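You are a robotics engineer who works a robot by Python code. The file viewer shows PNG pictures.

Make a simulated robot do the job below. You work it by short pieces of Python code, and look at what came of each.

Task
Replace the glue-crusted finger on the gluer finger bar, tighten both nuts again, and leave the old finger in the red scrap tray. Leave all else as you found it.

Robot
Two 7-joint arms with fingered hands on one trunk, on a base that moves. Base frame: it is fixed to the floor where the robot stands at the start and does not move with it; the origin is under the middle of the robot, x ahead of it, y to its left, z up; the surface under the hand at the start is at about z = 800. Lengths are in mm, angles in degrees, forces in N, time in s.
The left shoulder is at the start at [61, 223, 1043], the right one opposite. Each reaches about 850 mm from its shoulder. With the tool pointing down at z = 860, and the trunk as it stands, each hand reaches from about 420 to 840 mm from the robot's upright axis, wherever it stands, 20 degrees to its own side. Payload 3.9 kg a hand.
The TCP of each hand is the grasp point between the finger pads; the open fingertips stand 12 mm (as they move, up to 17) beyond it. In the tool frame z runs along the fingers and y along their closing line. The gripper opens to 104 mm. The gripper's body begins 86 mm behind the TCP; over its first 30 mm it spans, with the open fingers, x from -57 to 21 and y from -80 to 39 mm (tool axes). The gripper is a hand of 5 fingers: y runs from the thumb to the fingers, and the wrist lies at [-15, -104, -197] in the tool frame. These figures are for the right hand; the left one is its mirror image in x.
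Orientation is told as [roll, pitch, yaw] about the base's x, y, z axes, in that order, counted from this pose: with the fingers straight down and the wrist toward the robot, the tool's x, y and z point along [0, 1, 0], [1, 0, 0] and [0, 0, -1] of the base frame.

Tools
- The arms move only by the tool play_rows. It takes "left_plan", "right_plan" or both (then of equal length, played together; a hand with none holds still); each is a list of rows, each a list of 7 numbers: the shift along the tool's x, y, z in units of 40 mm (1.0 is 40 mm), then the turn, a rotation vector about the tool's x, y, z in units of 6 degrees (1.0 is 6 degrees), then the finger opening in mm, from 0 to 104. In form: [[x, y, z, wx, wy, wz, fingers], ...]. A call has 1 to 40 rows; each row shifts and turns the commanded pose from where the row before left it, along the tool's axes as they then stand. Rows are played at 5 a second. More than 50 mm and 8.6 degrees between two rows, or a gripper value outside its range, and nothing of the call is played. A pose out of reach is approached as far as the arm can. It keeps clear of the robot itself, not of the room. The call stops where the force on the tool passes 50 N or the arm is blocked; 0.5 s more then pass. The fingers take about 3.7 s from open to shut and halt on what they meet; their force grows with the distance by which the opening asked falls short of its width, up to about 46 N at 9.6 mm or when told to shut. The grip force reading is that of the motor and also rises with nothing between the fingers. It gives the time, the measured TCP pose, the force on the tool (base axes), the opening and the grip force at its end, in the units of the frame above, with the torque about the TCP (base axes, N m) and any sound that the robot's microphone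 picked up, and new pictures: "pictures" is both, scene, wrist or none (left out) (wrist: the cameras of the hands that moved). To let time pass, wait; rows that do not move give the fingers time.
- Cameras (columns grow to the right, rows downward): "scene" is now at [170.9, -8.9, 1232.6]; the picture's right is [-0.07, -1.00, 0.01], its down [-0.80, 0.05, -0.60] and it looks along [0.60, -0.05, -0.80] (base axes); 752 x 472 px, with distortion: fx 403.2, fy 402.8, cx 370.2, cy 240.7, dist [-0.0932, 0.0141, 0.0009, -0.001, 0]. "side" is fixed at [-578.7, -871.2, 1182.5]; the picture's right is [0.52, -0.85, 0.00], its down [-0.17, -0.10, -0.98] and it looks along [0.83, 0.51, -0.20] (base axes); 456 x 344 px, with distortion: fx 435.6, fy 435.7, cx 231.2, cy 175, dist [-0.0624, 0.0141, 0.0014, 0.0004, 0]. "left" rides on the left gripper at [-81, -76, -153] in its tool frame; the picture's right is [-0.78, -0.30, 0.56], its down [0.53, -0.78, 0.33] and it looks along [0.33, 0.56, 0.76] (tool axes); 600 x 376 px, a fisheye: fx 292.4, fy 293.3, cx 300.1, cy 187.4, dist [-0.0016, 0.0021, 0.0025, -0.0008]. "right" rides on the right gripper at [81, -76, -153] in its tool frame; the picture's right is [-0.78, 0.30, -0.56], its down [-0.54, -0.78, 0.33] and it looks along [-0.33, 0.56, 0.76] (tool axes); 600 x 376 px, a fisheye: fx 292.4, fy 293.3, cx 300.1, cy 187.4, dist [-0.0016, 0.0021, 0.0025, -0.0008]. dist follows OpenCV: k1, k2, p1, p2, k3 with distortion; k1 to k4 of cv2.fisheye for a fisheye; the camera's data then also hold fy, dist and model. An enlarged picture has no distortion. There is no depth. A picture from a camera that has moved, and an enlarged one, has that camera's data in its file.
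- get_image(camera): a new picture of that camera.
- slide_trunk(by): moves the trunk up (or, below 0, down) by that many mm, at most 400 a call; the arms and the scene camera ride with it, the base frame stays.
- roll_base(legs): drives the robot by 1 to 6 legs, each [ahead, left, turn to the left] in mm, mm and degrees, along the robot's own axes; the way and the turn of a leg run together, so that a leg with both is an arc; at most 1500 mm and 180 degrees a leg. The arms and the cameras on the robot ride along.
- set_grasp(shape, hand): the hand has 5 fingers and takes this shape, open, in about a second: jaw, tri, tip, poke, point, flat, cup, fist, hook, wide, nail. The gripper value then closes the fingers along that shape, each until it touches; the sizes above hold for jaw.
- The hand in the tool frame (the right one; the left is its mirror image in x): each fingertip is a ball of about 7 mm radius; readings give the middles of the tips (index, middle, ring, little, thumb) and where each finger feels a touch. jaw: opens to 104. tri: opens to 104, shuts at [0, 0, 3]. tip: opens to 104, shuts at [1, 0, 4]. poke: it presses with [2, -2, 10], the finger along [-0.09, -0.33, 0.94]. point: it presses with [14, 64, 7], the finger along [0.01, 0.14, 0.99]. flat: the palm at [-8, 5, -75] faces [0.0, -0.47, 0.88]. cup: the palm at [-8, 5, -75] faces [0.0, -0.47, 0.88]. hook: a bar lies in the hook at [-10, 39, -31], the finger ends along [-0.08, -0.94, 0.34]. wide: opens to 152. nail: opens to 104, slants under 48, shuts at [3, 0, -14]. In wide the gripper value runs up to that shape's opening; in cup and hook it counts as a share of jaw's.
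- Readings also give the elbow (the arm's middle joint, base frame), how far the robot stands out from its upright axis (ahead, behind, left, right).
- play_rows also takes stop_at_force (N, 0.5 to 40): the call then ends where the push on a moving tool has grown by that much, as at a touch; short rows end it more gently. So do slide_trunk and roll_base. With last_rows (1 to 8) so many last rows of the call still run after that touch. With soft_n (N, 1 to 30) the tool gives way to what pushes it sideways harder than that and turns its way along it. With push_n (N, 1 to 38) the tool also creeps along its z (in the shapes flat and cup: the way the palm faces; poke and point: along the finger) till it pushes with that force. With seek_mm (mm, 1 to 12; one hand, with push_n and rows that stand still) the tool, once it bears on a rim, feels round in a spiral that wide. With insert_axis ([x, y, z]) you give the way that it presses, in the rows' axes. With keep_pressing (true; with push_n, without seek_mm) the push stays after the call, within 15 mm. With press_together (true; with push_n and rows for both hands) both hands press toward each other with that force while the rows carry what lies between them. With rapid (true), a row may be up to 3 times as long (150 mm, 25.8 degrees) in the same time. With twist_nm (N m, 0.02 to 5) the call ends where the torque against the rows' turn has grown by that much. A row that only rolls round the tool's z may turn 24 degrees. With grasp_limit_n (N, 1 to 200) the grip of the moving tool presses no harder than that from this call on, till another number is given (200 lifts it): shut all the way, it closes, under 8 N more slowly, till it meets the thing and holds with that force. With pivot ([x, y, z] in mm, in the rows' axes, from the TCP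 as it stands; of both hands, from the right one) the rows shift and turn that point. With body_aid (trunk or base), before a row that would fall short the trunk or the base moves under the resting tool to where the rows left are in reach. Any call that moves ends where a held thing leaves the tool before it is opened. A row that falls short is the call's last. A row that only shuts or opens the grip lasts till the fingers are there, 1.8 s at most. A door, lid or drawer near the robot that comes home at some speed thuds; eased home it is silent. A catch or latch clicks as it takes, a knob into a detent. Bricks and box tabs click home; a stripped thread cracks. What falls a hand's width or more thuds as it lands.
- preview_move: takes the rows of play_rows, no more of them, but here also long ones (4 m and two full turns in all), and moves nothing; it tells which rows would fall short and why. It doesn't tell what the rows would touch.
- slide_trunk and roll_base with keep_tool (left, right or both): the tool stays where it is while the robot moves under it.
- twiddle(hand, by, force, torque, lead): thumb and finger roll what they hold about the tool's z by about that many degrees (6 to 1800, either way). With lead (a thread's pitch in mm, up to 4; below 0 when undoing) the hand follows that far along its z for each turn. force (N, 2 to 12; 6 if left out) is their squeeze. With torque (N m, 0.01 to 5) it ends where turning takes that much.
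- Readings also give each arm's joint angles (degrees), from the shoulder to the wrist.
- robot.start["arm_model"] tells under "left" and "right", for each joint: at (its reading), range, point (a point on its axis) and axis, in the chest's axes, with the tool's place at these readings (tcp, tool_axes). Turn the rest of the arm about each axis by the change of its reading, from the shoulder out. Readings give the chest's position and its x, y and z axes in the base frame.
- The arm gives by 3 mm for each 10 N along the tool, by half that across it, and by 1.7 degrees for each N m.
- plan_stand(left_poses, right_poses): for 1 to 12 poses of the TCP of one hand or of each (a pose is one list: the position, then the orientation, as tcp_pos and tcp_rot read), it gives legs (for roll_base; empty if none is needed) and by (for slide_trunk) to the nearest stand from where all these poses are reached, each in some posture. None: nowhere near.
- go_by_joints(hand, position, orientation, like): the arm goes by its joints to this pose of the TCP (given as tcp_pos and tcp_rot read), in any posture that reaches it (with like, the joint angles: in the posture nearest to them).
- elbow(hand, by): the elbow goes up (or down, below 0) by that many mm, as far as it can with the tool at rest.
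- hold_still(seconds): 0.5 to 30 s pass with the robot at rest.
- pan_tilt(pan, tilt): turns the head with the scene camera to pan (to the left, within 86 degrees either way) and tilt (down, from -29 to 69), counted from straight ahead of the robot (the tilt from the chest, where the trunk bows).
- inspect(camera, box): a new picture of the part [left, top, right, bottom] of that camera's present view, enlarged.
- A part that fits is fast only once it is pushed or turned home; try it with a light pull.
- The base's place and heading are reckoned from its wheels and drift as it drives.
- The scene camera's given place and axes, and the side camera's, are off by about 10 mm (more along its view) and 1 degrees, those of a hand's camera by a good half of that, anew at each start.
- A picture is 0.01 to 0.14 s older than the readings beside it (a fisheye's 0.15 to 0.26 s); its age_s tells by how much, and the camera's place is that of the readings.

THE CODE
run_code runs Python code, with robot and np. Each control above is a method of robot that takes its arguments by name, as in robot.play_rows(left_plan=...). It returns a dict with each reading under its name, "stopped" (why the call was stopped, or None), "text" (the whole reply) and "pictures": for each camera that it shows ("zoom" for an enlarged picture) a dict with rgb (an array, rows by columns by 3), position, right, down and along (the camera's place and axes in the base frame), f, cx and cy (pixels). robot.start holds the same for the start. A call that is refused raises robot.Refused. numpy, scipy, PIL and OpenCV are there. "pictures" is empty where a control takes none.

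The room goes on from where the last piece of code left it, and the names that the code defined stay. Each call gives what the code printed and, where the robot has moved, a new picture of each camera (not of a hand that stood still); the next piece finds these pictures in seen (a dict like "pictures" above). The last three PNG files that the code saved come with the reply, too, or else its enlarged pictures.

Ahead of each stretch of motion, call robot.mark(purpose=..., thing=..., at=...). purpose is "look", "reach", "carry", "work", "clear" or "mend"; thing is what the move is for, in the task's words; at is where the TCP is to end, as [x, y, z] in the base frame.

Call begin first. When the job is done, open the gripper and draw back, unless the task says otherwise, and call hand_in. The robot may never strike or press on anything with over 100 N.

Request:
begin()

```text
The code runs in /workdir/runs/start0.
time_s: 0.0
left_tcp_pos: [504.0, -21.5, 984.7]
left_tcp_rot: [0.0, 0.0, 0.1]
left_wrist_force: [-0.1, 0.7, 0.8]
left_torque: [-0.02, -0.05, 0.0]
left_grip_width: 103.5
left_grip_force: 0.1
left_shape: jaw
left_fingertips: [[-5.9, 57.3, 3.2], [11.1, 58.7, 3.8], [28.3, 59.8, 0.4], [43.4, 57.1, -19.3], [-0.2, -59.1, 1.9]]
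left_joint angles: [106.8, 13.6, -71.6, 101.4, -117.7, 104.6, -100.7]
left_elbow: [380.2, 282.8, 1086.7]
right_tcp_pos: [316.3, -451.9, 967.0]
right_tcp_rot: [0.1, 0.0, -0.1]
right_wrist_force: [0.1, -0.6, 0.4]
right_torque: [-0.05, 0.0, 0.0]
right_grip_width: 103.7
right_grip_force: 0.0
right_shape: jaw
right_fingertips: [[5.4, 57.8, 3.3], [-11.1, 59.2, 4.3], [-28.3, 59.2, 0.3], [-43.2, 56.5, -19.4], [0.7, -58.5, 1.9]]
right_joint angles: [56.8, 134.8, -44.2, 128.5, 116.8, -43.9, 4.8]
right_elbow: [-89.6, -464.8, 1205.1]
trunk travel left (down, up): [-168.0, 223.0]
robot x, y, heading: [0.3, -2.2, -0.1]
stands out: [579.0, 427.0, 342.0, 543.0]
chest position: [21.2, -2.1, 1049.9]
chest axes: [[0.9841, 0.0003, -0.1779], [0.0, 1.0, 0.0018], [0.1779, -0.0018, 0.9841]]
head pan, tilt: [-4.1, 42.8]
at 0 s; pictures: scene, right, left, side
```

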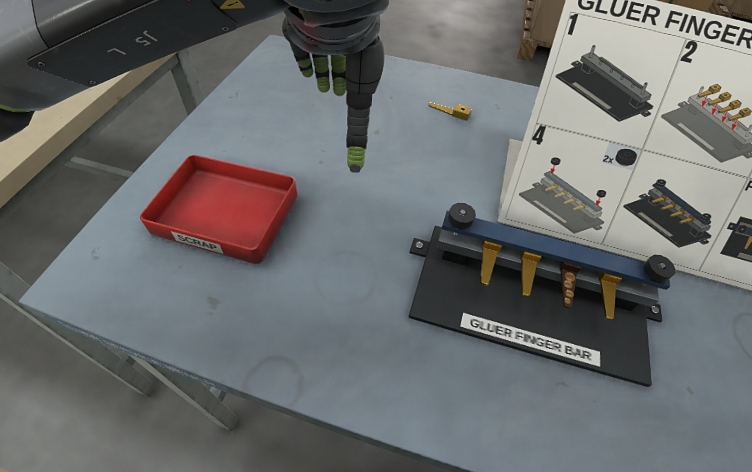

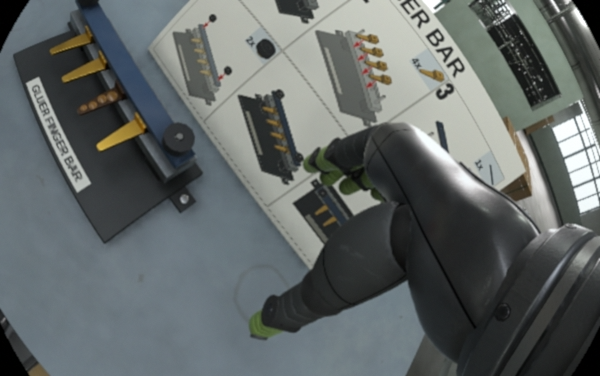

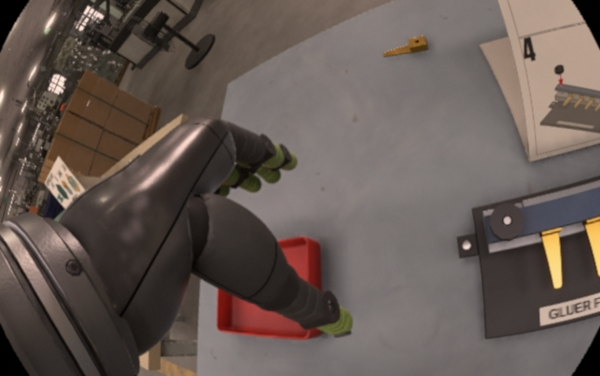

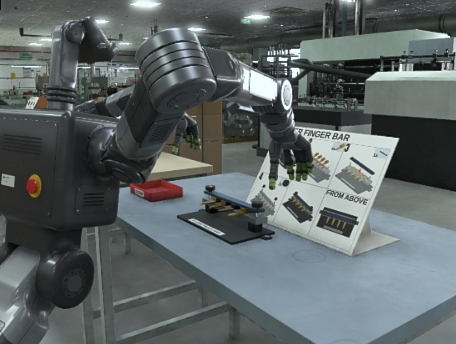

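```python
from PIL import Image
import cv2
print(robot.start.keys())
for k,v in robot.start['pictures'].items():
    print(k,{a:b for a,b in v.items() if a!='rgb'})
print(robot.start['arm_model'])
def zoom(cam,box,name):
    r=robot.inspect(camera=cam,box=box)
    p=r['pictures']['zoom']
    Image.fromarray(p['rgb']).save(name+'.png')
    print(name,p['rgb'].shape,{a:b for a,b in p.items() if a!='rgb'})
    return p
z1=zoom('scene',[400,170,700,400],'z1')
z2=zoom('scene',[490,0,752,290],'z2')
z3=zoom('scene',[410,85,490,135],'z3')
```

```text
dict_keys(['stopped', 'text', 'time_s', 'left_tcp_pos', 'left_tcp_rot', 'left_wrist_force', 'left_torque', 'left_grip_width', 'left_grip_force', 'left_shape', 'left_fingertips', 'left_joint angles', 'left_elbow', 'right_tcp_pos', 'right_tcp_rot', 'right_wrist_force', 'right_torque', 'right_grip_width', 'right_grip_force', 'right_shape', 'right_fingertips', 'right_joint angles', 'right_elbow', 'trunk travel left (down, up)', 'robot x, y, heading', 'stands out', 'chest position', 'chest axes', 'head pan, tilt', 'pictures', 'arm_model'])
scene {'position': array([ 170.9,   -8.9, 1232.6]), 'right': array([-0.0704, -0.9975,  0.0109]), 'down': array([-0.7974,  0.0497, -0.6014]), 'along': array([ 0.5994, -0.0511, -0.7989]), 'f': 403.2, 'cx': 370.2, 'cy': 240.7, 'fy': 402.8, 'dist': array([-0.0932,  0.0141,  0.0009, -0.001 ,  0.    ]), 'model': 'radial', 'age_s': 0.136}
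right {'position': array([ 239.6, -370.5, 1120.6]), 'right': array([ 0.2961, -0.7767,  0.5559]), 'down': array([-0.7772, -0.5342, -0.3323]), 'along': array([ 0.5551, -0.3338, -0.7619]), 'f': 292.4, 'cx': 300.1, 'cy': 187.4, 'fy': 293.3, 'dist': array([-0.0016,  0.0021,  0.0025, -0.0008]), 'model': 'fisheye', 'age_s': 0.223}
left {'position': array([ 427.3, -103.5, 1136.9]), 'right': array([-0.2964, -0.7762, -0.5564]), 'down': array([-0.7766,  0.535 , -0.3326]), 'along': array([ 0.5558,  0.3335, -0.7614]), 'f': 292.4, 'cx': 300.1, 'cy': 187.4, 'fy': 293.3, 'dist': array([-0.0016,  0.0021,  0.0025, -0.0008]), 'model': 'fisheye', 'age_s': 0.192}
side {'position': array([-578.7, -871.2, 1182.5]), 'right': array([ 0.5237, -0.8519,  0.    ]), 'down': array([-0.1707, -0.1049, -0.9797]), 'along': array([ 0.8346,  0.5131, -0.2004]), 'f': 435.6, 'cx': 231.2, 'cy': 175.0, 'fy': 435.7, 'dist': array([-0.0624,  0.0141,  0.0014,  0.0004,  0.    ]), 'model': 'radial', 'age_s': 0.121}
{'left': {'at': [106.85, 13.63, -71.65, 101.37, -117.73, 104.58, -100.68], 'range': [[-66.0, 170.0], [-23.0, 147.0], [-147.0, 147.0], [2.0, 144.0], [-164.0, 164.0], [-115.0, 115.0], [-172.0, 172.0]], 'point': [[39.3, 155.4, 0.3], [39.3, 224.9, 0.1], [130.7, 248.1, 27.8], [346.4, 283.8, 99.8], [359.0, 192.8, 136.3], [345.9, -2.6, 199.0], [386.3, -2.7, 161.7]], 'axis': [[-0.0003, -1.0, 0.0018], [-0.2904, 0.0018, 0.9569], [-0.93, -0.2359, -0.2818], [0.3465, -0.3076, -0.8862], [0.0635, 0.9502, -0.3051], [0.6672, 0.1869, 0.721], [-0.7342, 0.0021, 0.6789]], 'slides': [False, False, False, False, False, False, False], 'tcp': [483.8, -18.1, 23.5], 'tool_axes': [[0.0004, 1.0, -0.0026], [0.9841, 0.0, 0.1778], [0.1778, -0.0027, -0.9841]]}, 'right': {'at': [56.79, 134.76, -44.19, 128.55, 116.85, -43.87, 4.84], 'range':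 [[-66.0, 170.0], [-23.0, 147.0], [-147.0, 147.0], [2.0, 144.0], [-164.0, 164.0], [-115.0, 115.0], [-172.0, 172.0]], 'point': [[39.2, -151.7, 0.8], [39.2, -221.2, 0.9], [-18.8, -290.9, 38.9], [-137.9, -463.3, 134.2], [-40.5, -474.9, 146.0], [164.8, -462.9, 149.6], [205.2, -463.0, 112.2]], 'axis': [[-0.0003, -1.0, 0.0018], [-0.5472, -0.0013, -0.837], [-0.5896, -0.7092, 0.3865], [-0.0446, 0.5065, 0.8611], [0.9981, 0.0583, 0.0174], [0.0571, -0.9963, 0.0645], [0.7342, -0.0019, -0.6789]], 'slides': [False, False, False, False, False, False, False], 'tcp': [302.7, -448.4, -26.0], 'tool_axes': [[0.0002, 1.0, -0.0025], [0.9841, 0.0002, 0.1778], [0.1778, -0.0025, -0.9841]]}}
z1 (472, 752, 3) {'position': array([ 170.9,   -8.9, 1232.6]), 'right': array([-0.0704, -0.9975,  0.0109]), 'down': array([-0.7974,  0.0497, -0.6014]), 'along': array([ 0.5994, -0.0511, -0.7989]), 'f': 763.9, 'cx': 8.2, 'cy': 144.3, 'age_s': 0.136}
z2 (472, 752, 3) {'position': array([ 170.9,   -8.9, 1232.6]), 'right': array([-0.0704, -0.9975,  0.0109]), 'down': array([-0.7974,  0.0497, -0.6014]), 'along': array([ 0.5994, -0.0511, -0.7989]), 'f': 581.2, 'cx': 121.7, 'cy': 394.2, 'age_s': 0.136}
z3 (472, 752, 3) {'position': array([ 170.9,   -8.9, 1232.6]), 'right': array([-0.0704, -0.9975,  0.0109]), 'down': array([-0.7974,  0.0497, -0.6014]), 'along': array([ 0.5994, -0.0511, -0.7989]), 'f': 3582.5, 'cx': -348.4, 'cy': 1419.6, 'age_s': 0.136}
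at 0 s; pictures: z1.png, z2.png, z3.png
```

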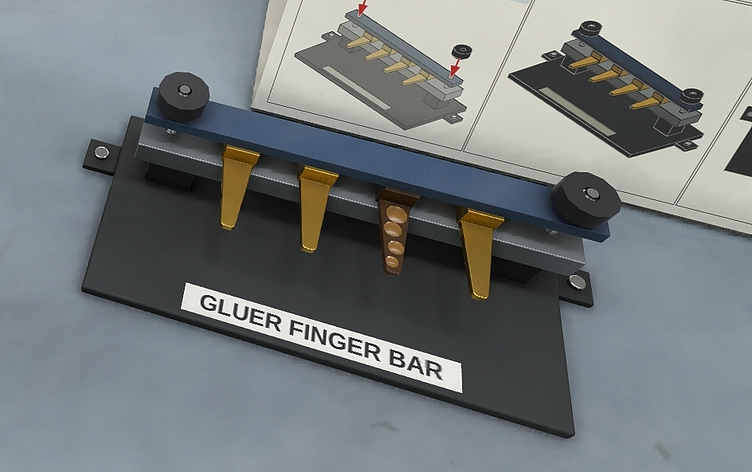

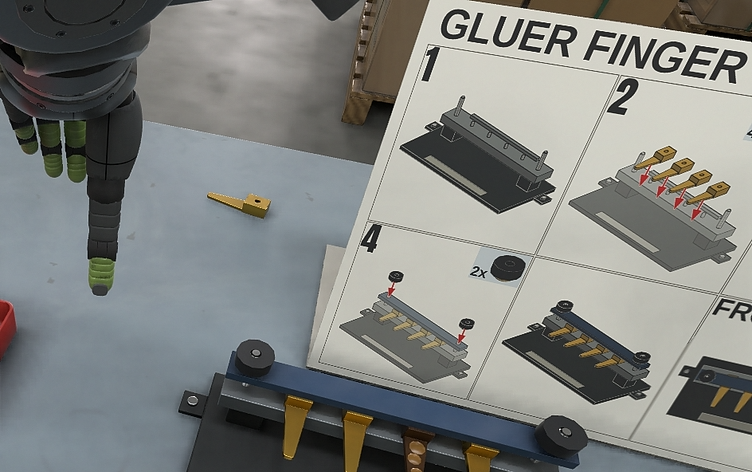

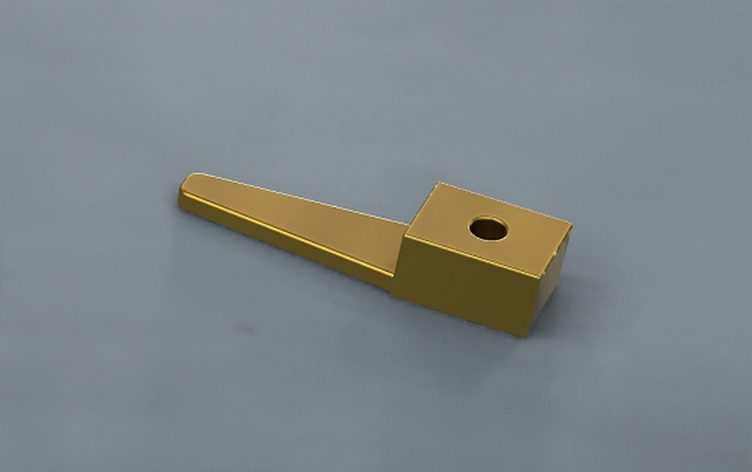

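```python
z1=zoom('scene',[545,30,675,130],'z1')
z2=zoom('scene',[650,65,752,165],'z2')
z3=zoom('side',[240,120,400,260],'z3')
```

```text
z1 (472, 752, 3) {'position': array([ 170.9,   -8.9, 1232.6]), 'right': array([-0.0704, -0.9975,  0.0109]), 'down': array([-0.7974,  0.0497, -0.6014]), 'along': array([ 0.5994, -0.0511, -0.7989]), 'f': 1635.7, 'cx': -663.0, 'cy': 933.7, 'age_s': 0.136}
z2 (472, 752, 3) {'position': array([ 170.9,   -8.9, 1232.6]), 'right': array([-0.0704, -0.9975,  0.0109]), 'down': array([-0.7974,  0.0497, -0.6014]), 'along': array([ 0.5994, -0.0511, -0.7989]), 'f': 1629.2, 'cx': -1014.7, 'cy': 794.8, 'age_s': 0.136}
z3 (347, 456, 3) {'position': array([-578.7, -871.2, 1182.5]), 'right': array([ 0.5237, -0.8519,  0.    ]), 'down': array([-0.1707, -0.1049, -0.9797]), 'along': array([ 0.8346,  0.5131, -0.2004]), 'f': 1068.3, 'cx': 7.9, 'cy': 136.4, 'age_s': 0.121}
at 0 s; pictures: z1.png, z2.png, z3.png
```

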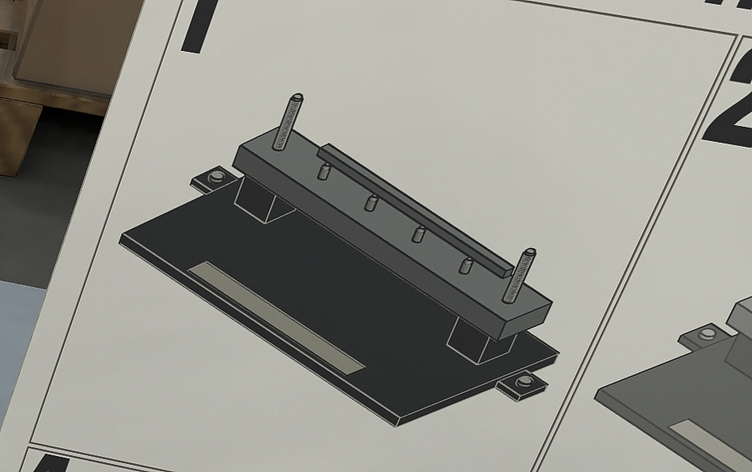

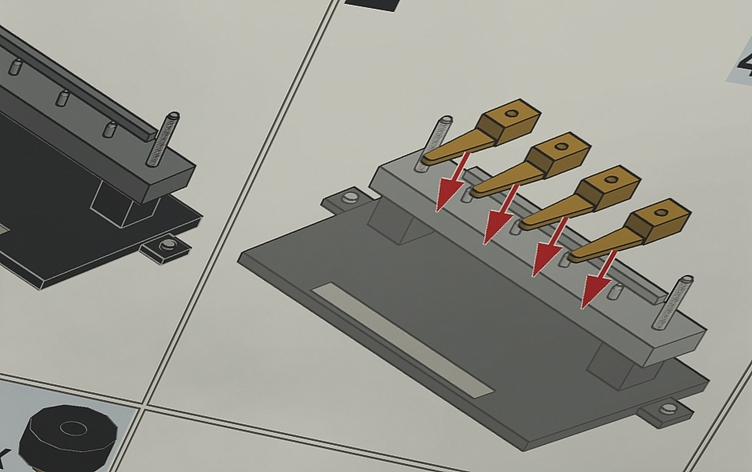

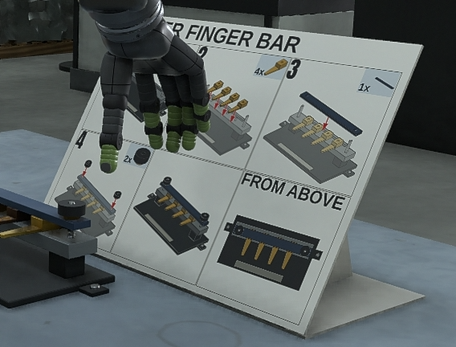

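```python
z1=zoom('side',[170,175,280,250],'z1')
z2=zoom('right',[10,0,230,240],'z2')
z3=zoom('left',[450,165,600,340],'z3')
```

```text
z1 (347, 456, 3) {'position': array([-578.7, -871.2, 1182.5]), 'right': array([ 0.5237, -0.8519,  0.    ]), 'down': array([-0.1707, -0.1049, -0.9797]), 'along': array([ 0.8346,  0.5131, -0.2004]), 'f': 1802.5, 'cx': 253.7, 'cy': 17.9, 'age_s': 0.121}
z2 (600, 600, 3) {'position': array([ 239.6, -370.5, 1120.6]), 'right': array([ 0.2961, -0.7767,  0.5559]), 'down': array([-0.7772, -0.5342, -0.3323]), 'along': array([ 0.5551, -0.3338, -0.7619]), 'f': 247.4, 'cx': 530.4, 'cy': 530.4, 'age_s': 0.223}
z3 (600, 600, 3) {'position': array([ 427.3, -103.5, 1136.9]), 'right': array([-0.2964, -0.7762, -0.5564]), 'down': array([-0.7766,  0.535 , -0.3326]), 'along': array([ 0.5558,  0.3335, -0.7614]), 'f': 264.7, 'cx': 32.2, 'cy': 32.2, 'age_s': 0.192}
at 0 s; pictures: z1.png, z2.png, z3.png
```

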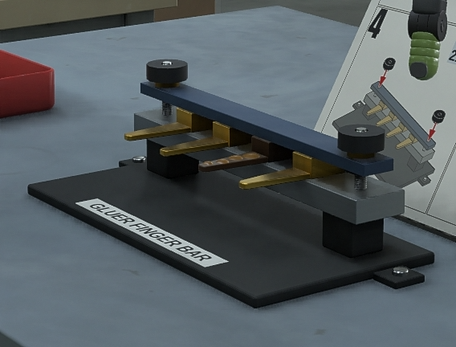

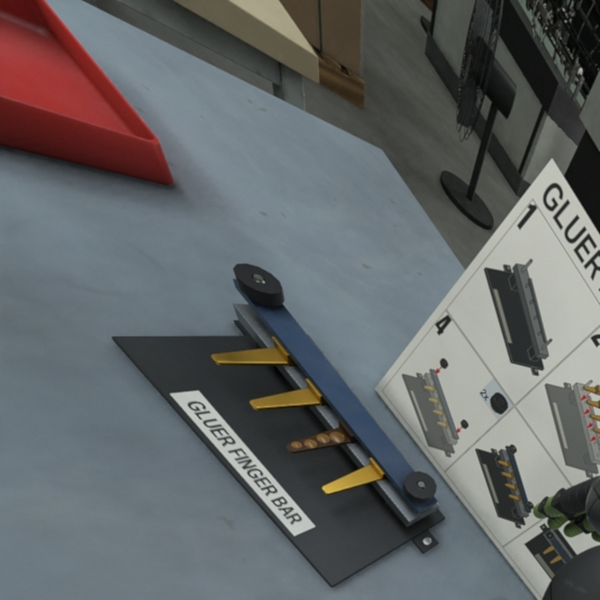

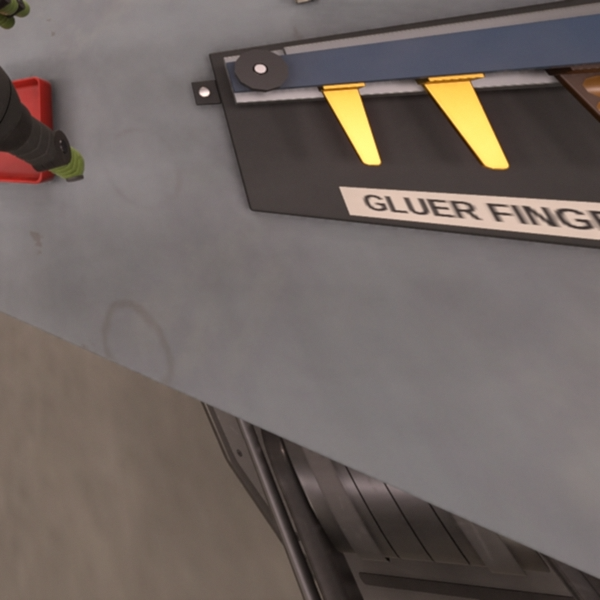

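```python
zA=zoom('scene',[405,190,525,270],'z1')
zB=zoom('scene',[590,245,700,325],'z2')
zC=zoom('scene',[510,235,630,325],'z3')
```

```text
z1 (472, 752, 3) {'position': array([ 170.9,   -8.9, 1232.6]), 'right': array([-0.0704, -0.9975,  0.0109]), 'down': array([-0.7974,  0.0497, -0.6014]), 'along': array([ 0.5994, -0.0511, -0.7989]), 'f': 2335.3, 'cx': -181.0, 'cy': 299.3, 'age_s': 0.136}
z2 (472, 752, 3) {'position': array([ 170.9,   -8.9, 1232.6]), 'right': array([-0.0704, -0.9975,  0.0109]), 'down': array([-0.7974,  0.0497, -0.6014]), 'along': array([ 0.5994, -0.0511, -0.7989]), 'f': 2209.7, 'cx': -1216.0, 'cy': -23.4, 'age_s': 0.136}
z3 (472, 752, 3) {'position': array([ 170.9,   -8.9, 1232.6]), 'right': array([-0.0704, -0.9975,  0.0109]), 'down': array([-0.7974,  0.0497, -0.6014]), 'along': array([ 0.5994, -0.0511, -0.7989]), 'f': 2018.5, 'cx': -659.3, 'cy': 30.5, 'age_s': 0.136}
at 0 s; pictures: z1.png, z2.png, z3.png
```

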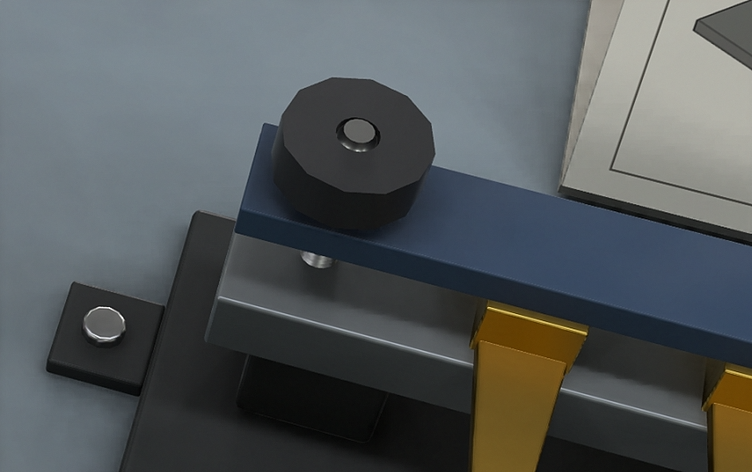

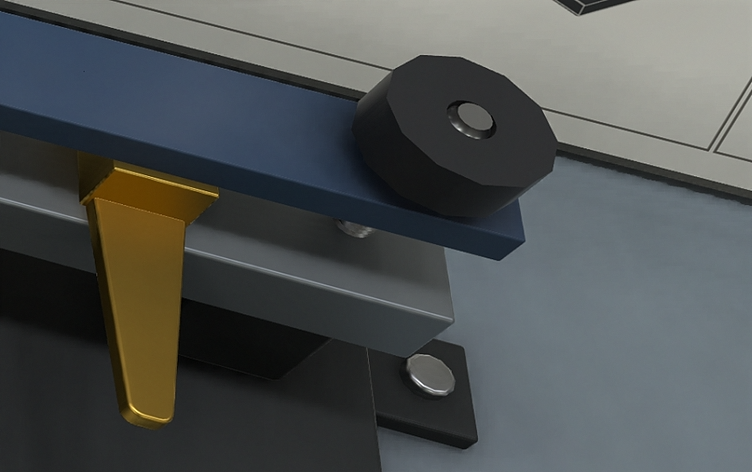

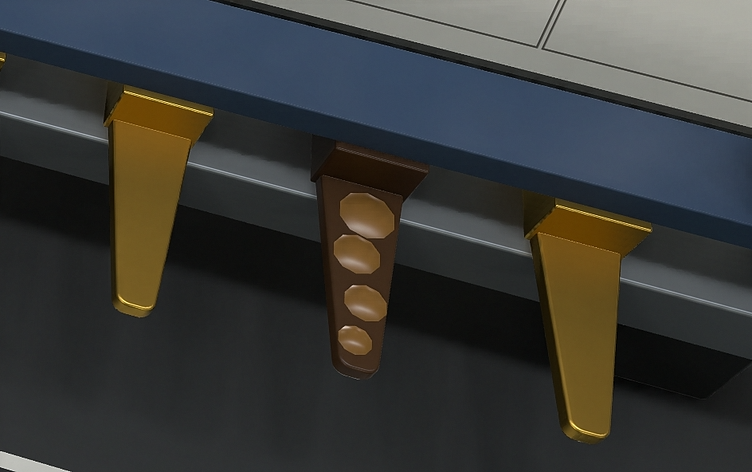

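```python
from scipy.spatial.transform import Rotation as Rot
from scipy.optimize import least_squares
np.set_printoptions(precision=2,suppress=True,linewidth=150)
def camR(p): return np.array([p['right'],p['down'],p['along']],float).T
def pix2n(p,uv):
    u,v=uv
    fy=p.get('fy',p['f'])
    K=np.array([[p['f'],0,p['cx']],[0,fy,p['cy']],[0,0,1.]])
    m=p.get('model')
    pt=np.array([[[u,v]]],float)
    if m=='fisheye': x,y=cv2.fisheye.undistortPoints(pt,K,np.array(p['dist'],float))[0,0]
    elif m=='radial': x,y=cv2.undistortPoints(pt,K,np.array(p['dist'],float))[0,0]
    else: x,y=(u-p['cx'])/p['f'],(v-p['cy'])/fy
    d=np.array([x,y,1.]); return d/np.linalg.norm(d)
def ray(p,uv):
    d=camR(p)@pix2n(p,uv); return np.array(p['position'],float),d/np.linalg.norm(d)
def onz(p,uv,z):
    o,d=ray(p,uv); return o+d*(z-o[2])/d[2]
def proj(p,X):
    c=np.linalg.solve(camR(p),np.array(X,float)-p['position'])
    fy=p.get('fy',p['f'])
    K=np.array([[p['f'],0,p['cx']],[0,fy,p['cy']],[0,0,1.]])
    m=p.get('model')
    if m=='fisheye': return cv2.fisheye.projectPoints(c.reshape(1,1,3),np.zeros(3),np.zeros(3),K,np.array(p['dist'],float))[0].ravel()
    if m=='radial': return cv2.projectPoints(c.reshape(1,1,3),np.zeros(3),np.zeros(3),K,np.array(p['dist'],float))[0].ravel()
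    return np.array([p['cx']+p['f']*c[0]/c[2],p['cy']+fy*c[1]/c[2]])
def tri(obs):
    A=np.zeros((3,3));b=np.zeros(3);rs=[ray(p,uv) for p,uv in obs]
    for o,d in rs:
        M=np.eye(3)-np.outer(d,d);A+=M;b+=M@o
    X=np.linalg.solve(A,b)
    return X,[round(float(np.linalg.norm(np.cross(X-o,d))),2) for o,d in rs]
def zoom(cam,box,name=None):
    r=robot.inspect(camera=cam,box=[int(round(b)) for b in box])
    p=r['pictures']['zoom']; p['cam']=cam
    if name: Image.fromarray(p['rgb']).save(name+'.png')
    return p
S0=robot.start['pictures']
for k in S0: S0[k]['cam']=k
print('SL',tri([(zA,(358,131)),(S0['left'],(507,220))]))
print('SR',tri([(zB,(475,116)),(S0['right'],(178,136))]))
print('BL',tri([(zA,(104,323)),(S0['left'],(466,245))]))
print('BR',tri([(zB,(432,373)),(S0['right'],(185,199))]))
zL1=zoom('left',[450,190,530,270],'z1')
zR1=zoom('right',[135,115,235,215],'z2')
zL2=zoom('left',[375,15,435,75],'z3')
for z in (zL1,zR1,zL2): print(z['f'],z['cx'],z['cy'])
```

```text
SL (array([ 467.54, -148.28,  883.04]), [7.0, 7.0])
SR (array([ 375.47, -342.77,  892.13]), [0.9, 0.9])
BL (array([ 483.46, -109.71,  798.22]), [8.03, 8.03])
BR (array([ 362.85, -380.89,  807.63]), [0.89, 0.89])
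1259.8 -709.4 59.2
1421.1 922.4 426.2
1899.5 -505.6 1384.0
at 0 s; pictures: z1.png, z2.png, z3.png
```

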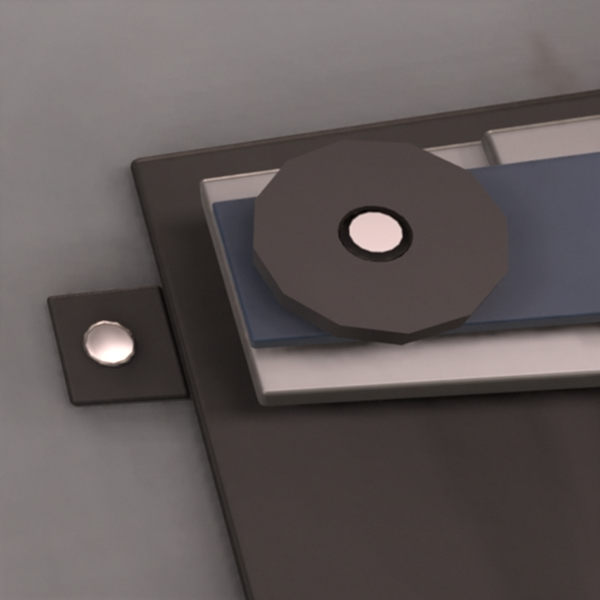

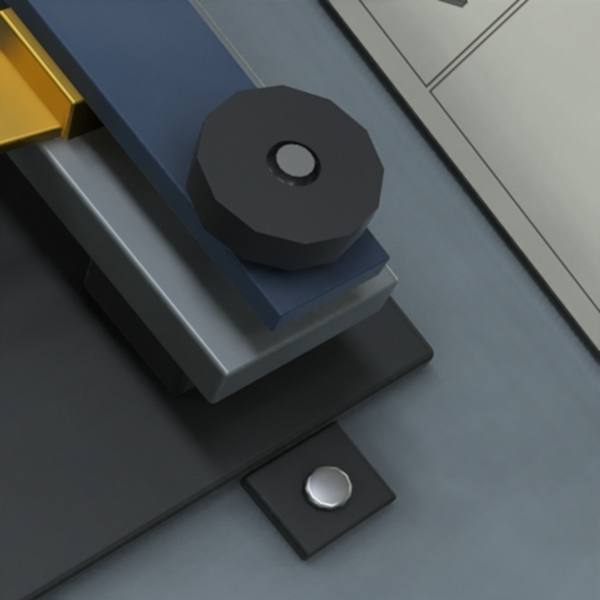

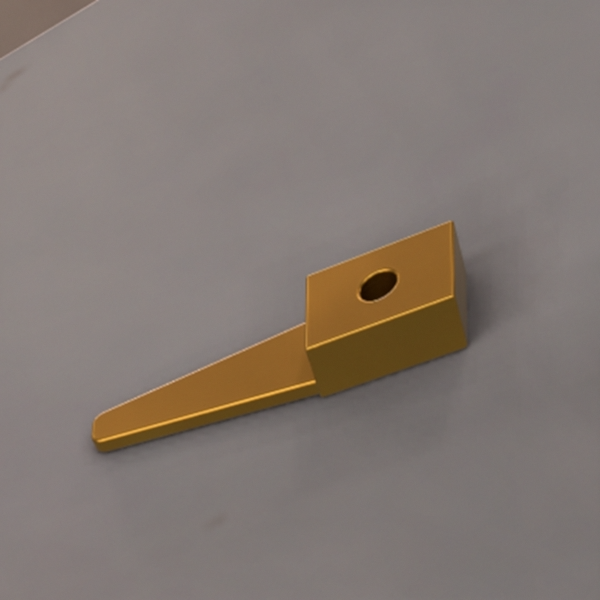

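```python
zR2=zoom('right',[5,0,125,100],'z1')
zR3=zoom('right',[55,90,175,250],'z2')
zL3=zoom('left',[475,220,598,345],'z3')
for z in (zR2,zR3,zL3): print(z['f'],z['cx'],z['cy'])
```

```text
334.8 717.7 717.7
796.1 948.4 369.7
297.4 -38.1 -38.1
at 0 s; pictures: z1.png, z2.png, z3.png
```

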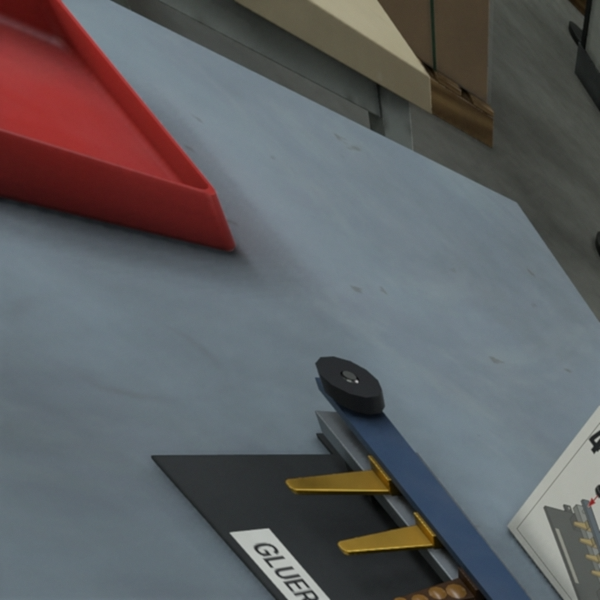

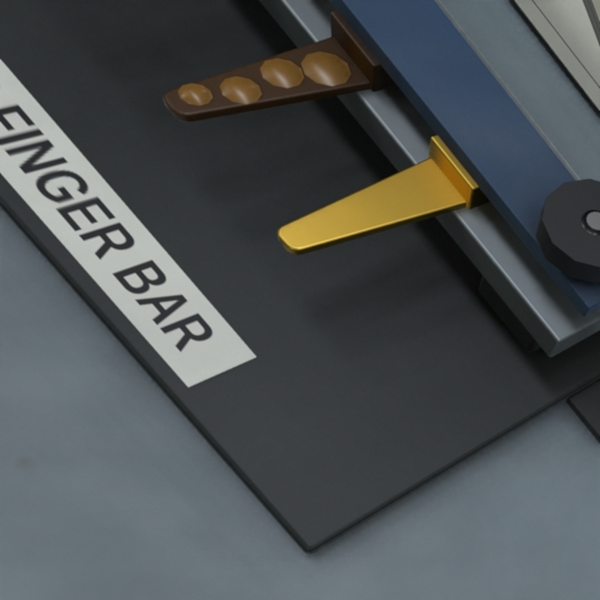

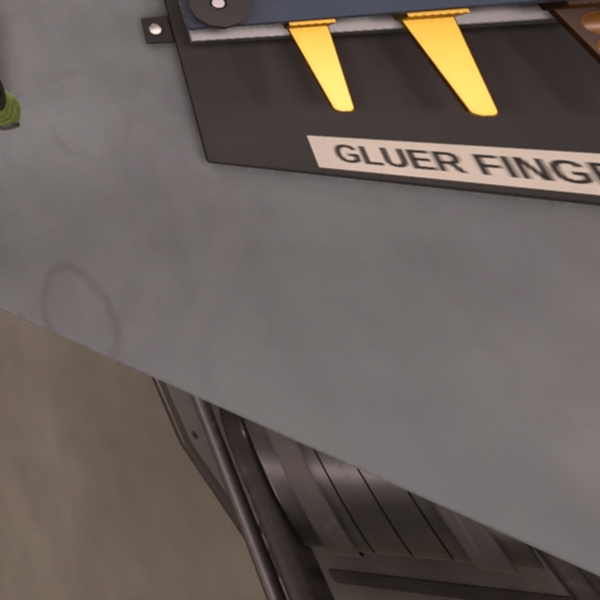

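```python
zD1=zoom('side',[172,180,242,232],'z1')
zD2=zoom('side',[215,196,285,250],'z2')
zF=zoom('scene',[410,85,490,135])
zP=zoom('scene',[400,170,700,400])
zT=zoom('scene',[125,135,385,280],'z3')
for z in (zD1,zD2,zT): print(z['f'],z['cx'],z['cy'])
```

```text
2832.7 385.7 -28.6
2790.5 107.3 -134.7
1122.2 710.4 332.9
at 0 s; pictures: z1.png, z2.png, z3.png
```

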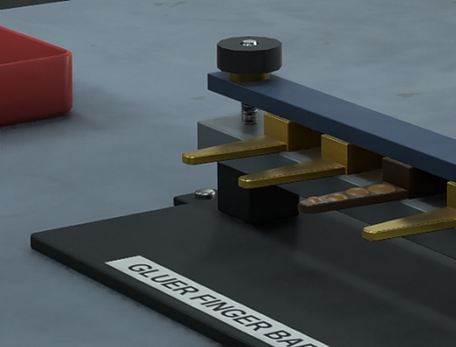

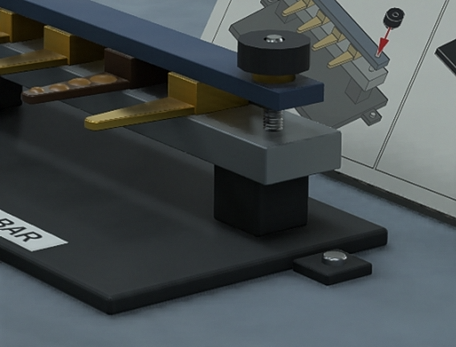

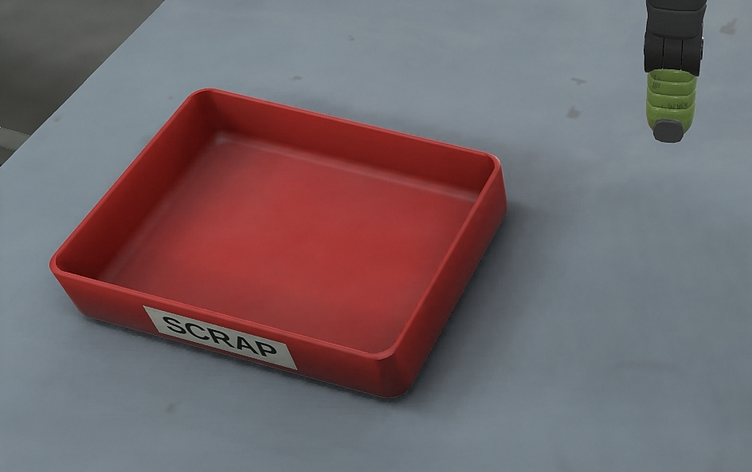

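```python
for z in (zA,zB,zC): z['cam']='scene'
OBS=[]
def add(name,*l):
    for p,uv in l: OBS.append((name,p,uv))
add('SL',(zA,(358,131)),(zL1,(375,232)),(zR2,(349,375)),(zD1,(249,41)))
add('SR',(zB,(475,116)),(zR1,(294,159)),(zD2,(273,37)))
add('BL',(zA,(104,323)),(zL1,(109,343)),(zD1,(205,192)))
add('BR',(zB,(432,373)),(zR1,(329,487)),(zD2,(334,255)))
add('PFL',(zP,(82,288)),(zR2,(152,457)),(zL3,(209,160)),(zD1,(31,236)))
add('PFR',(zP,(574,433)),(zR3,(309,547)),(zD2,(109,301)))
add('PBL',(zA,(194,211)),(zL1,(132,160)))
add('PBR',(zR1,(433,351)),(zD2,(387,231)))
add('LBL',(zP,(186,283)),(zR2,(269,529)),(zL3,(307,135)),(zD1,(138,256)))
add('LFL',(zP,(181,310)),(zR2,(230,532)),(zL3,(319,166)),(zD1,(105,263)))
add('LBR',(zP,(461,362)),(zR3,(256,356)),(zD2,(68,242)))
add('LFR',(zP,(462,392)),(zR3,(189,387)))
add('FH',(zF,(488,228)),(zL2,(378,285)))
add('F1',(zF,(438,182)),(zL2,(308,275)))
add('F2',(zF,(573,223)),(zL2,(452,221)))
add('F3',(zF,(540,278)),(zL2,(453,296)))
add('F4',(zF,(404,235)),(zL2,(307,349)))
add('F3b',(zF,(526,337)),(zL2,(468,347)))
add('F4b',(zF,(392,295)),(zL2,(322,398)))
add('CFL',(zA,(240,207)),(zL1,(252,340)),(zD1,(208,74)))
add('CBL',(zA,(264,124)),(zL1,(214,203)))
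add('CFR',(zB,(525,239)),(zR1,(277,316)),(zD2,(279,92)))
add('CBR',(zR1,(389,257)),(zD2,(324,84)))
add('CFRb',(zB,(501,261)),(zR1,(272,332)),(zD2,(279,110)))
add('CFLb',(zA,(234,232)),(zD1,(208,90)))
add('GFL',(zA,(218,297)),(zL1,(260,395)),(zD1,(198,122)))
add('GBL',(zL1,(202,180)))
add('GFR',(zB,(453,319)),(zR1,(224,374)),(zD2,(267,147)))
add('GBR',(zR1,(398,279)),(zD2,(341,131)))
P0=dict(x0=421,y0=-245,th=-22,sl=105,sz=885,bl=147,bz=808,bv=0,pl=135,pf=-105,pb=35,pz=806,ll=75,lb=-78,lf=-98,
        cl=120,cw=13,cz=865,czb=857,gl=125,gf=-20,gb=20,gz=845,fx=720,fy=-170,fth=0,fz=815,fa=13,fb=13,fw=10,tz=800)
def loc(P,u,v,z):
    t=np.radians(P['th']); ev=np.array([np.cos(t),np.sin(t)]); eu=np.array([-np.sin(t),np.cos(t)])
    return np.array([*(np.array([P['x0'],P['y0']])+u*eu+v*ev),z])
def floc(P,u,v,z):
    t=np.radians(P['fth']); ev=np.array([np.cos(t),np.sin(t)]); eu=np.array([-np.sin(t),np.cos(t)])
    return np.array([*(np.array([P['fx'],P['fy']])+u*eu+v*ev),z])
def pts(P):
    D={}
    for s,n in ((1,'L'),(-1,'R')):
        D['S'+n]=loc(P,s*P['sl'],0,P['sz']);D['B'+n]=loc(P,s*P['bl'],P['bv'],P['bz'])
        D['PF'+n]=loc(P,s*P['pl'],P['pf'],P['pz']);D['PB'+n]=loc(P,s*P['pl'],P['pb'],P['pz'])
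        D['LB'+n]=loc(P,s*P['ll'],P['lb'],P['pz']+.3);D['LF'+n]=loc(P,s*P['ll'],P['lf'],P['pz']+.3)
        D['CF'+n]=loc(P,s*P['cl'],-P['cw'],P['cz']);D['CB'+n]=loc(P,s*P['cl'],P['cw'],P['cz']);D['CF'+n+'b']=loc(P,s*P['cl'],-P['cw'],P['czb'])
        D['GF'+n]=loc(P,s*P['gl'],P['gf'],P['gz']);D['GB'+n]=loc(P,s*P['gl'],P['gb'],P['gz'])
    D['FH']=floc(P,0,0,P['fz'])
    D['F1']=floc(P,P['fa'],P['fw'],P['fz']);D['F2']=floc(P,-P['fb'],P['fw'],P['fz']);D['F3']=floc(P,-P['fb'],-P['fw'],P['fz']);D['F4']=floc(P,P['fa'],-P['fw'],P['fz'])
    D['F3b']=floc(P,-P['fb'],-P['fw'],P['tz']);D['F4b']=floc(P,P['fa'],-P['fw'],P['tz'])
    return D
CAMS=['scene','side','left','right']
CE={c:np.zeros(6) for c in CAMS}
def corr(p,ce=None):
    e=(ce or CE)[p['cam']]; R=camR(p); q=dict(p)
    q['position']=np.array(p['position'])+R@e[:3]
    R2=R@Rot.from_rotvec(np.radians(e[3:])).as_matrix()
    q['right'],q['down'],q['along']=R2.T
    return q
def fit(P0,extra=None,verbose=True):
    keys=list(P0); N=[pix2n(p,uv) for n,p,uv in OBS]
    def unpack(x):
        return dict(zip(keys,x[:len(keys)])),{c:x[len(keys)+6*i:len(keys)+6*i+6] for i,c in enumerate(CAMS)}
    def res(x):
        P,ce=unpack(x);D=pts(P);r=[];cache={}
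        for (n,p,uv),d in zip(OBS,N):
            if id(p) not in cache: q=corr(p,ce);cache[id(p)]=(q['position'],np.linalg.inv(camR(q)))
            o,Ri=cache[id(p)]
            c=Ri@(D[n]-o);c/=np.linalg.norm(c)
            s=np.hypot(1.2/p['f']*d[2],0.0004)
            r+=list((c-d)/s)
        for c in CAMS:
            k=1 if c in('scene','side') else .55
            r+=list(ce[c][:3]/(np.array([6,6,10])*k))+list(ce[c][3:]/(.7*k))
        r.append((P['tz']-800)/4); r.append((P['pz']-P['tz']-6)/1)
        if extra: r+=list(extra(P,ce))
        return np.array(r)
    s=least_squares(res,np.r_[[P0[k] for k in keys],np.zeros(24)])
    P,ce=unpack(s.x); sd=np.sqrt(np.diag(np.linalg.pinv(s.jac.T@s.jac)))
    if verbose:
        print('cost',s.cost,len(s.fun))
        print({k:(round(P[k],1),round(sd[i],1)) for i,k in enumerate(keys)});print(ce)
        print([(n,p['cam'],round(float(np.linalg.norm(s.fun[3*i:3*i+3])),1)) for i,(n,p,uv) in enumerate(OBS) if np.linalg.norm(s.fun[3*i:3*i+3])>2.5])
    return {k:float(v) for k,v in P.items()},ce
P,CE=fit(P0)
for k,v in pts(P).items(): print(k,v)
```

```text
cost 37.273053022149526 251
{'x0': (np.float64(420.5), np.float64(2.8)), 'y0': (np.float64(-248.4), np.float64(2.3)), 'th': (np.float64(-22.3), np.float64(0.2)), 'sl': (np.float64(111.4), np.float64(0.8)), 'sz': (np.float64(890.2), np.float64(2.6)), 'bl': (np.float64(151.2), np.float64(1.0)), 'bz': (np.float64(809.4), np.float64(2.9)), 'bv': (np.float64(0.1), np.float64(0.3)), 'pl': (np.float64(138.2), np.float64(1.0)), 'pf': (np.float64(-100.2), np.float64(0.8)), 'pb': (np.float64(39.2), np.float64(0.5)), 'pz': (np.float64(808.8), np.float64(2.9)), 'll': (np.float64(79.4), np.float64(0.6)), 'lb': (np.float64(-78.3), np.float64(0.6)), 'lf': (np.float64(-96.2), np.float64(0.7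)), 'cl': (np.float64(129.1), np.float64(0.9)), 'cw': (np.float64(11.7), np.float64(0.1)), 'cz': (np.float64(873.0), np.float64(2.7)), 'czb': (np.float64(865.6), np.float64(2.7)), 'gl': (np.float64(128.8), np.float64(0.9)), 'gf': (np.float64(-17.5), np.float64(0.2)), 'gb': (np.float64(21.6), np.float64(0.3)), 'gz': (np.float64(851.3), np.float64(2.7)), 'fx': (np.float64(757.7), np.float64(4.8)), 'fy': (np.float64(-228.1), np.float64(3.1)), 'fth': (np.float64(-31.3), np.float64(0.5)), 'fz': (np.float64(816.4), np.float64(2.8)), 'fa': (np.float64(13.5), np.float64(0.3)), 'fb': (np.float64(13.8), np.float64(0.3)), 'fw': (np.float64(9.8), np.float64(0.2)), 'tz': (np.float64(802.8), np.float64(2.9))}
{'scene': array([-0.45, -3.64,  9.39, -0.38,  1.13, -0.25]), 'side': array([ 1.17,  1.63,  2.29,  0.08, -0.53, -0.41]), 'left': array([-2.31,  5.23,  2.95,  0.41, -0.35,  0.85]), 'right': array([ 4.01,  1.76,  5.76, -0.13,  0.19, -0.68])}
[]
SL [ 462.64 -145.26  890.22]
BL [ 477.81 -108.45  809.44]
PFL [380.07 -82.47 808.79]
PBL [ 509.08 -135.26  808.79]
LBL [ 378.   -145.22  809.09]
LFL [ 361.52 -138.47  809.09]
CFL [ 458.54 -124.44  873.  ]
CBL [ 480.16 -133.28  873.  ]
CFLb [ 458.54 -124.44  865.56]
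GFL [ 453.01 -122.49  851.31]
GBL [ 489.25 -137.32  851.31]
SR [ 378.26 -351.45  890.22]
BR [ 363.28 -388.34  809.44]
PFR [ 275.36 -338.35  808.79]
PBR [ 404.37 -391.14  808.79]
LBR [ 317.87 -292.15  809.09]
LFR [ 301.39 -285.41  809.09]
CFR [ 360.74 -363.43  873.  ]
CBR [ 382.36 -372.28  873.  ]
CFRb [ 360.74 -363.43  865.56]
GFR [ 355.43 -360.94  851.31]
GBR [ 391.67 -375.77  851.31]
FH [ 757.74 -228.1   816.39]
F1 [ 773.14 -221.7   816.39]
F2 [ 758.96 -245.01  816.39]
F3 [ 742.17 -234.8   816.39]
F4 [ 756.35 -211.49  816.39]
F3b [ 742.17 -234.8   802.77]
F4b [ 756.35 -211.49  802.77]
at 0 s; pictures: none, as the robot has not moved
```

```python
C=corr
def toloc(X):
    t=np.radians(P['th']);d=np.array(X[:2])-[P['x0'],P['y0']]
    return np.array([-np.sin(t)*d[0]+np.cos(t)*d[1],np.cos(t)*d[0]+np.sin(t)*d[1],X[2]])
zRR=zoom('right',[10,0,230,240]); zSS=zoom('side',[240,120,400,260]); zPl=zoom('scene',[490,0,752,290])
X,e=tri([(C(zA),(560,190)),(C(zR2),(508,528)),(C(S0['left']),(531,160))]);print('plac BL',X,e,toloc(X))
X=onz(C(zSS),(304,335),803);print('plac BR',X,toloc(X))
X=onz(C(zSS),(425,297),803);print('foot back R',X,toloc(X))
X,e=tri([(C(zPl),(327,244)),(C(S0['left']),(480,44))]);print('foot back L',X,e,toloc(X))
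X,e=tri([(C(zSS),(423,45)),(C(S0['right']),(526,168))]);print('plac TR',X,e,toloc(X))
TR=X
X=onz(C(zRR),(553,160),TR[2]);print('plac TL',X,toloc(X))
X,e=tri([(C(zPl),(428,44)),(C(zRR),(531,198))]);print('panel1 TL',X,e,toloc(X))
for uv in [(20,302),(440,471),(270,36),(540,85)]: X=onz(C(S0['scene']),uv,802);print('table',X,toloc(X))
for uv in [(50,265),(203,86),(501,157),(388,360)]: print('tray rim',onz(C(zT),uv,835))
for uv in [(80,317),(400,399),(506,212)]: print('tray bot',onz(C(zT),uv,802))
# nut
for uv in [(328,78),(370,80),(410,99),(432,124),(435,153),(420,180),(387,194),(346,192),(305,172),(281,145),(281,116),(299,91)]:
    X=onz(C(zA),uv,889.5);print(toloc(X),np.linalg.norm(X[:2]-pts(P)['SL'][:2]))
for z in (873,878,880,890): print(z,proj(C(zD2),loc(P,-P['sl'],0,z)),proj(C(zD2),loc(P,-P['sl'],0,z)+16*np.array([-.88,-.47,0])))
for uv in [(126,88),(213,113),(337,143),(428,168),(556,202),(652,228)]: print('blk',toloc(onz(C(zC),uv,865.5)))
for uv in [(133,308),(355,370),(586,435)]: print('tip',toloc(onz(C(zC),uv,856)))
for uv in [(468,228),(508,228),(185,183)]: print(onz(C(zF),uv,816.4))
zN=zoom('side',[243,197,273,220],'z1')
zQ=zoom('right',[245,28,290,68],'z2')
zQ2=zoom('side',[335,140,395,190],'z3')
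```

```text
plac BL [ 513.42 -225.06  805.44] [1.43, 0.76, 2.0] [ 56.77  77.22 805.44]
plac BR [ 364.48 -606.87  803.  ] [-353.01   83.98  803.  ]
foot back R [ 533.91 -680.45  803.  ] [-356.94  268.65  803.  ]
foot back L [ 692.37 -298.69  803.71] [1.04, 1.04] [ 56.4  270.73 803.71]
plac TR [ 496.17 -665.55 1065.81] [0.87, 0.87] [-357.44  228.08 1065.81]
plac TL [ 646.66 -282.71 1065.81] [  53.88  222.37 1065.81]
panel1 TL [ 631.89 -281.71 1039.44] [0.65, 0.65] [  49.21  208.32 1039.44]
table [425.25 388.61 802.  ] [ 591.34 -236.8   802.  ]
table [218.31 -91.34 802.  ] [  68.77 -246.55  802.  ]
table [1063.14  128.21  802.  ] [591.93 452.2  802.  ]
table [ 857.43 -412.47  802.  ] [ 13.61 466.57 802.  ]
tray rim [523.64 247.78 835.  ]
tray rim [640.57 202.91 835.  ]
tray rim [581.93  50.33 835.  ]
tray rim [462.74  93.99 835.  ]
tray bot [519.64 247.3  802.  ]
tray bot [464.73  95.41 802.  ]
tray bot [576.05  51.56 802.  ]
[119.4   12.26 889.5 ] 14.645819060075178
[111.47  14.48 889.5 ] 14.476879467181691
[103.21  12.12 889.5 ] 14.624049988681017
[ 98.13   7.1  889.5 ] 15.041704274502086
[ 96.45  -0.05 889.5 ] 14.940328502955225
[ 98.13  -7.69 889.5 ] 15.331288970115411
[103.52 -13.17 889.5 ] 15.345856369304727
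[110.97 -15.24 889.5 ] 15.24701581621085
[119.24 -12.94 889.5 ] 15.129070037758888
[124.85  -7.8  889.5 ] 15.557441315317494
[126.26  -0.53 889.5 ] 14.879225198235646
[124.16   7.01 889.5 ] 14.568369870455857
873 [273.51  78.  ] [272.99  88.95]
878 [273.72  66.01] [273.21  76.81]
880 [273.8   61.21] [273.29  71.95]
890 [274.22  37.17] [273.72  47.58]
blk [ 32.26 -12.72 865.5 ]
blk [ 13.32 -13.33 865.5 ]
blk [-13.16 -12.64 865.5 ]
blk [-32.29 -12.95 865.5 ]
blk [-58.75 -13.07 865.5 ]
blk [-78.25 -13.29 865.5 ]
tip [ 23.64 -62.52 856.  ]
tip [-21.69 -62.53 856.  ]
tip [-67.25 -62.66 856.  ]
[ 758.06 -224.23  816.4 ]
[ 757.77 -232.01  816.4 ]
[ 774.41 -171.9   816.4 ]
at 0 s; pictures: z1.png, z2.png, z3.png
```

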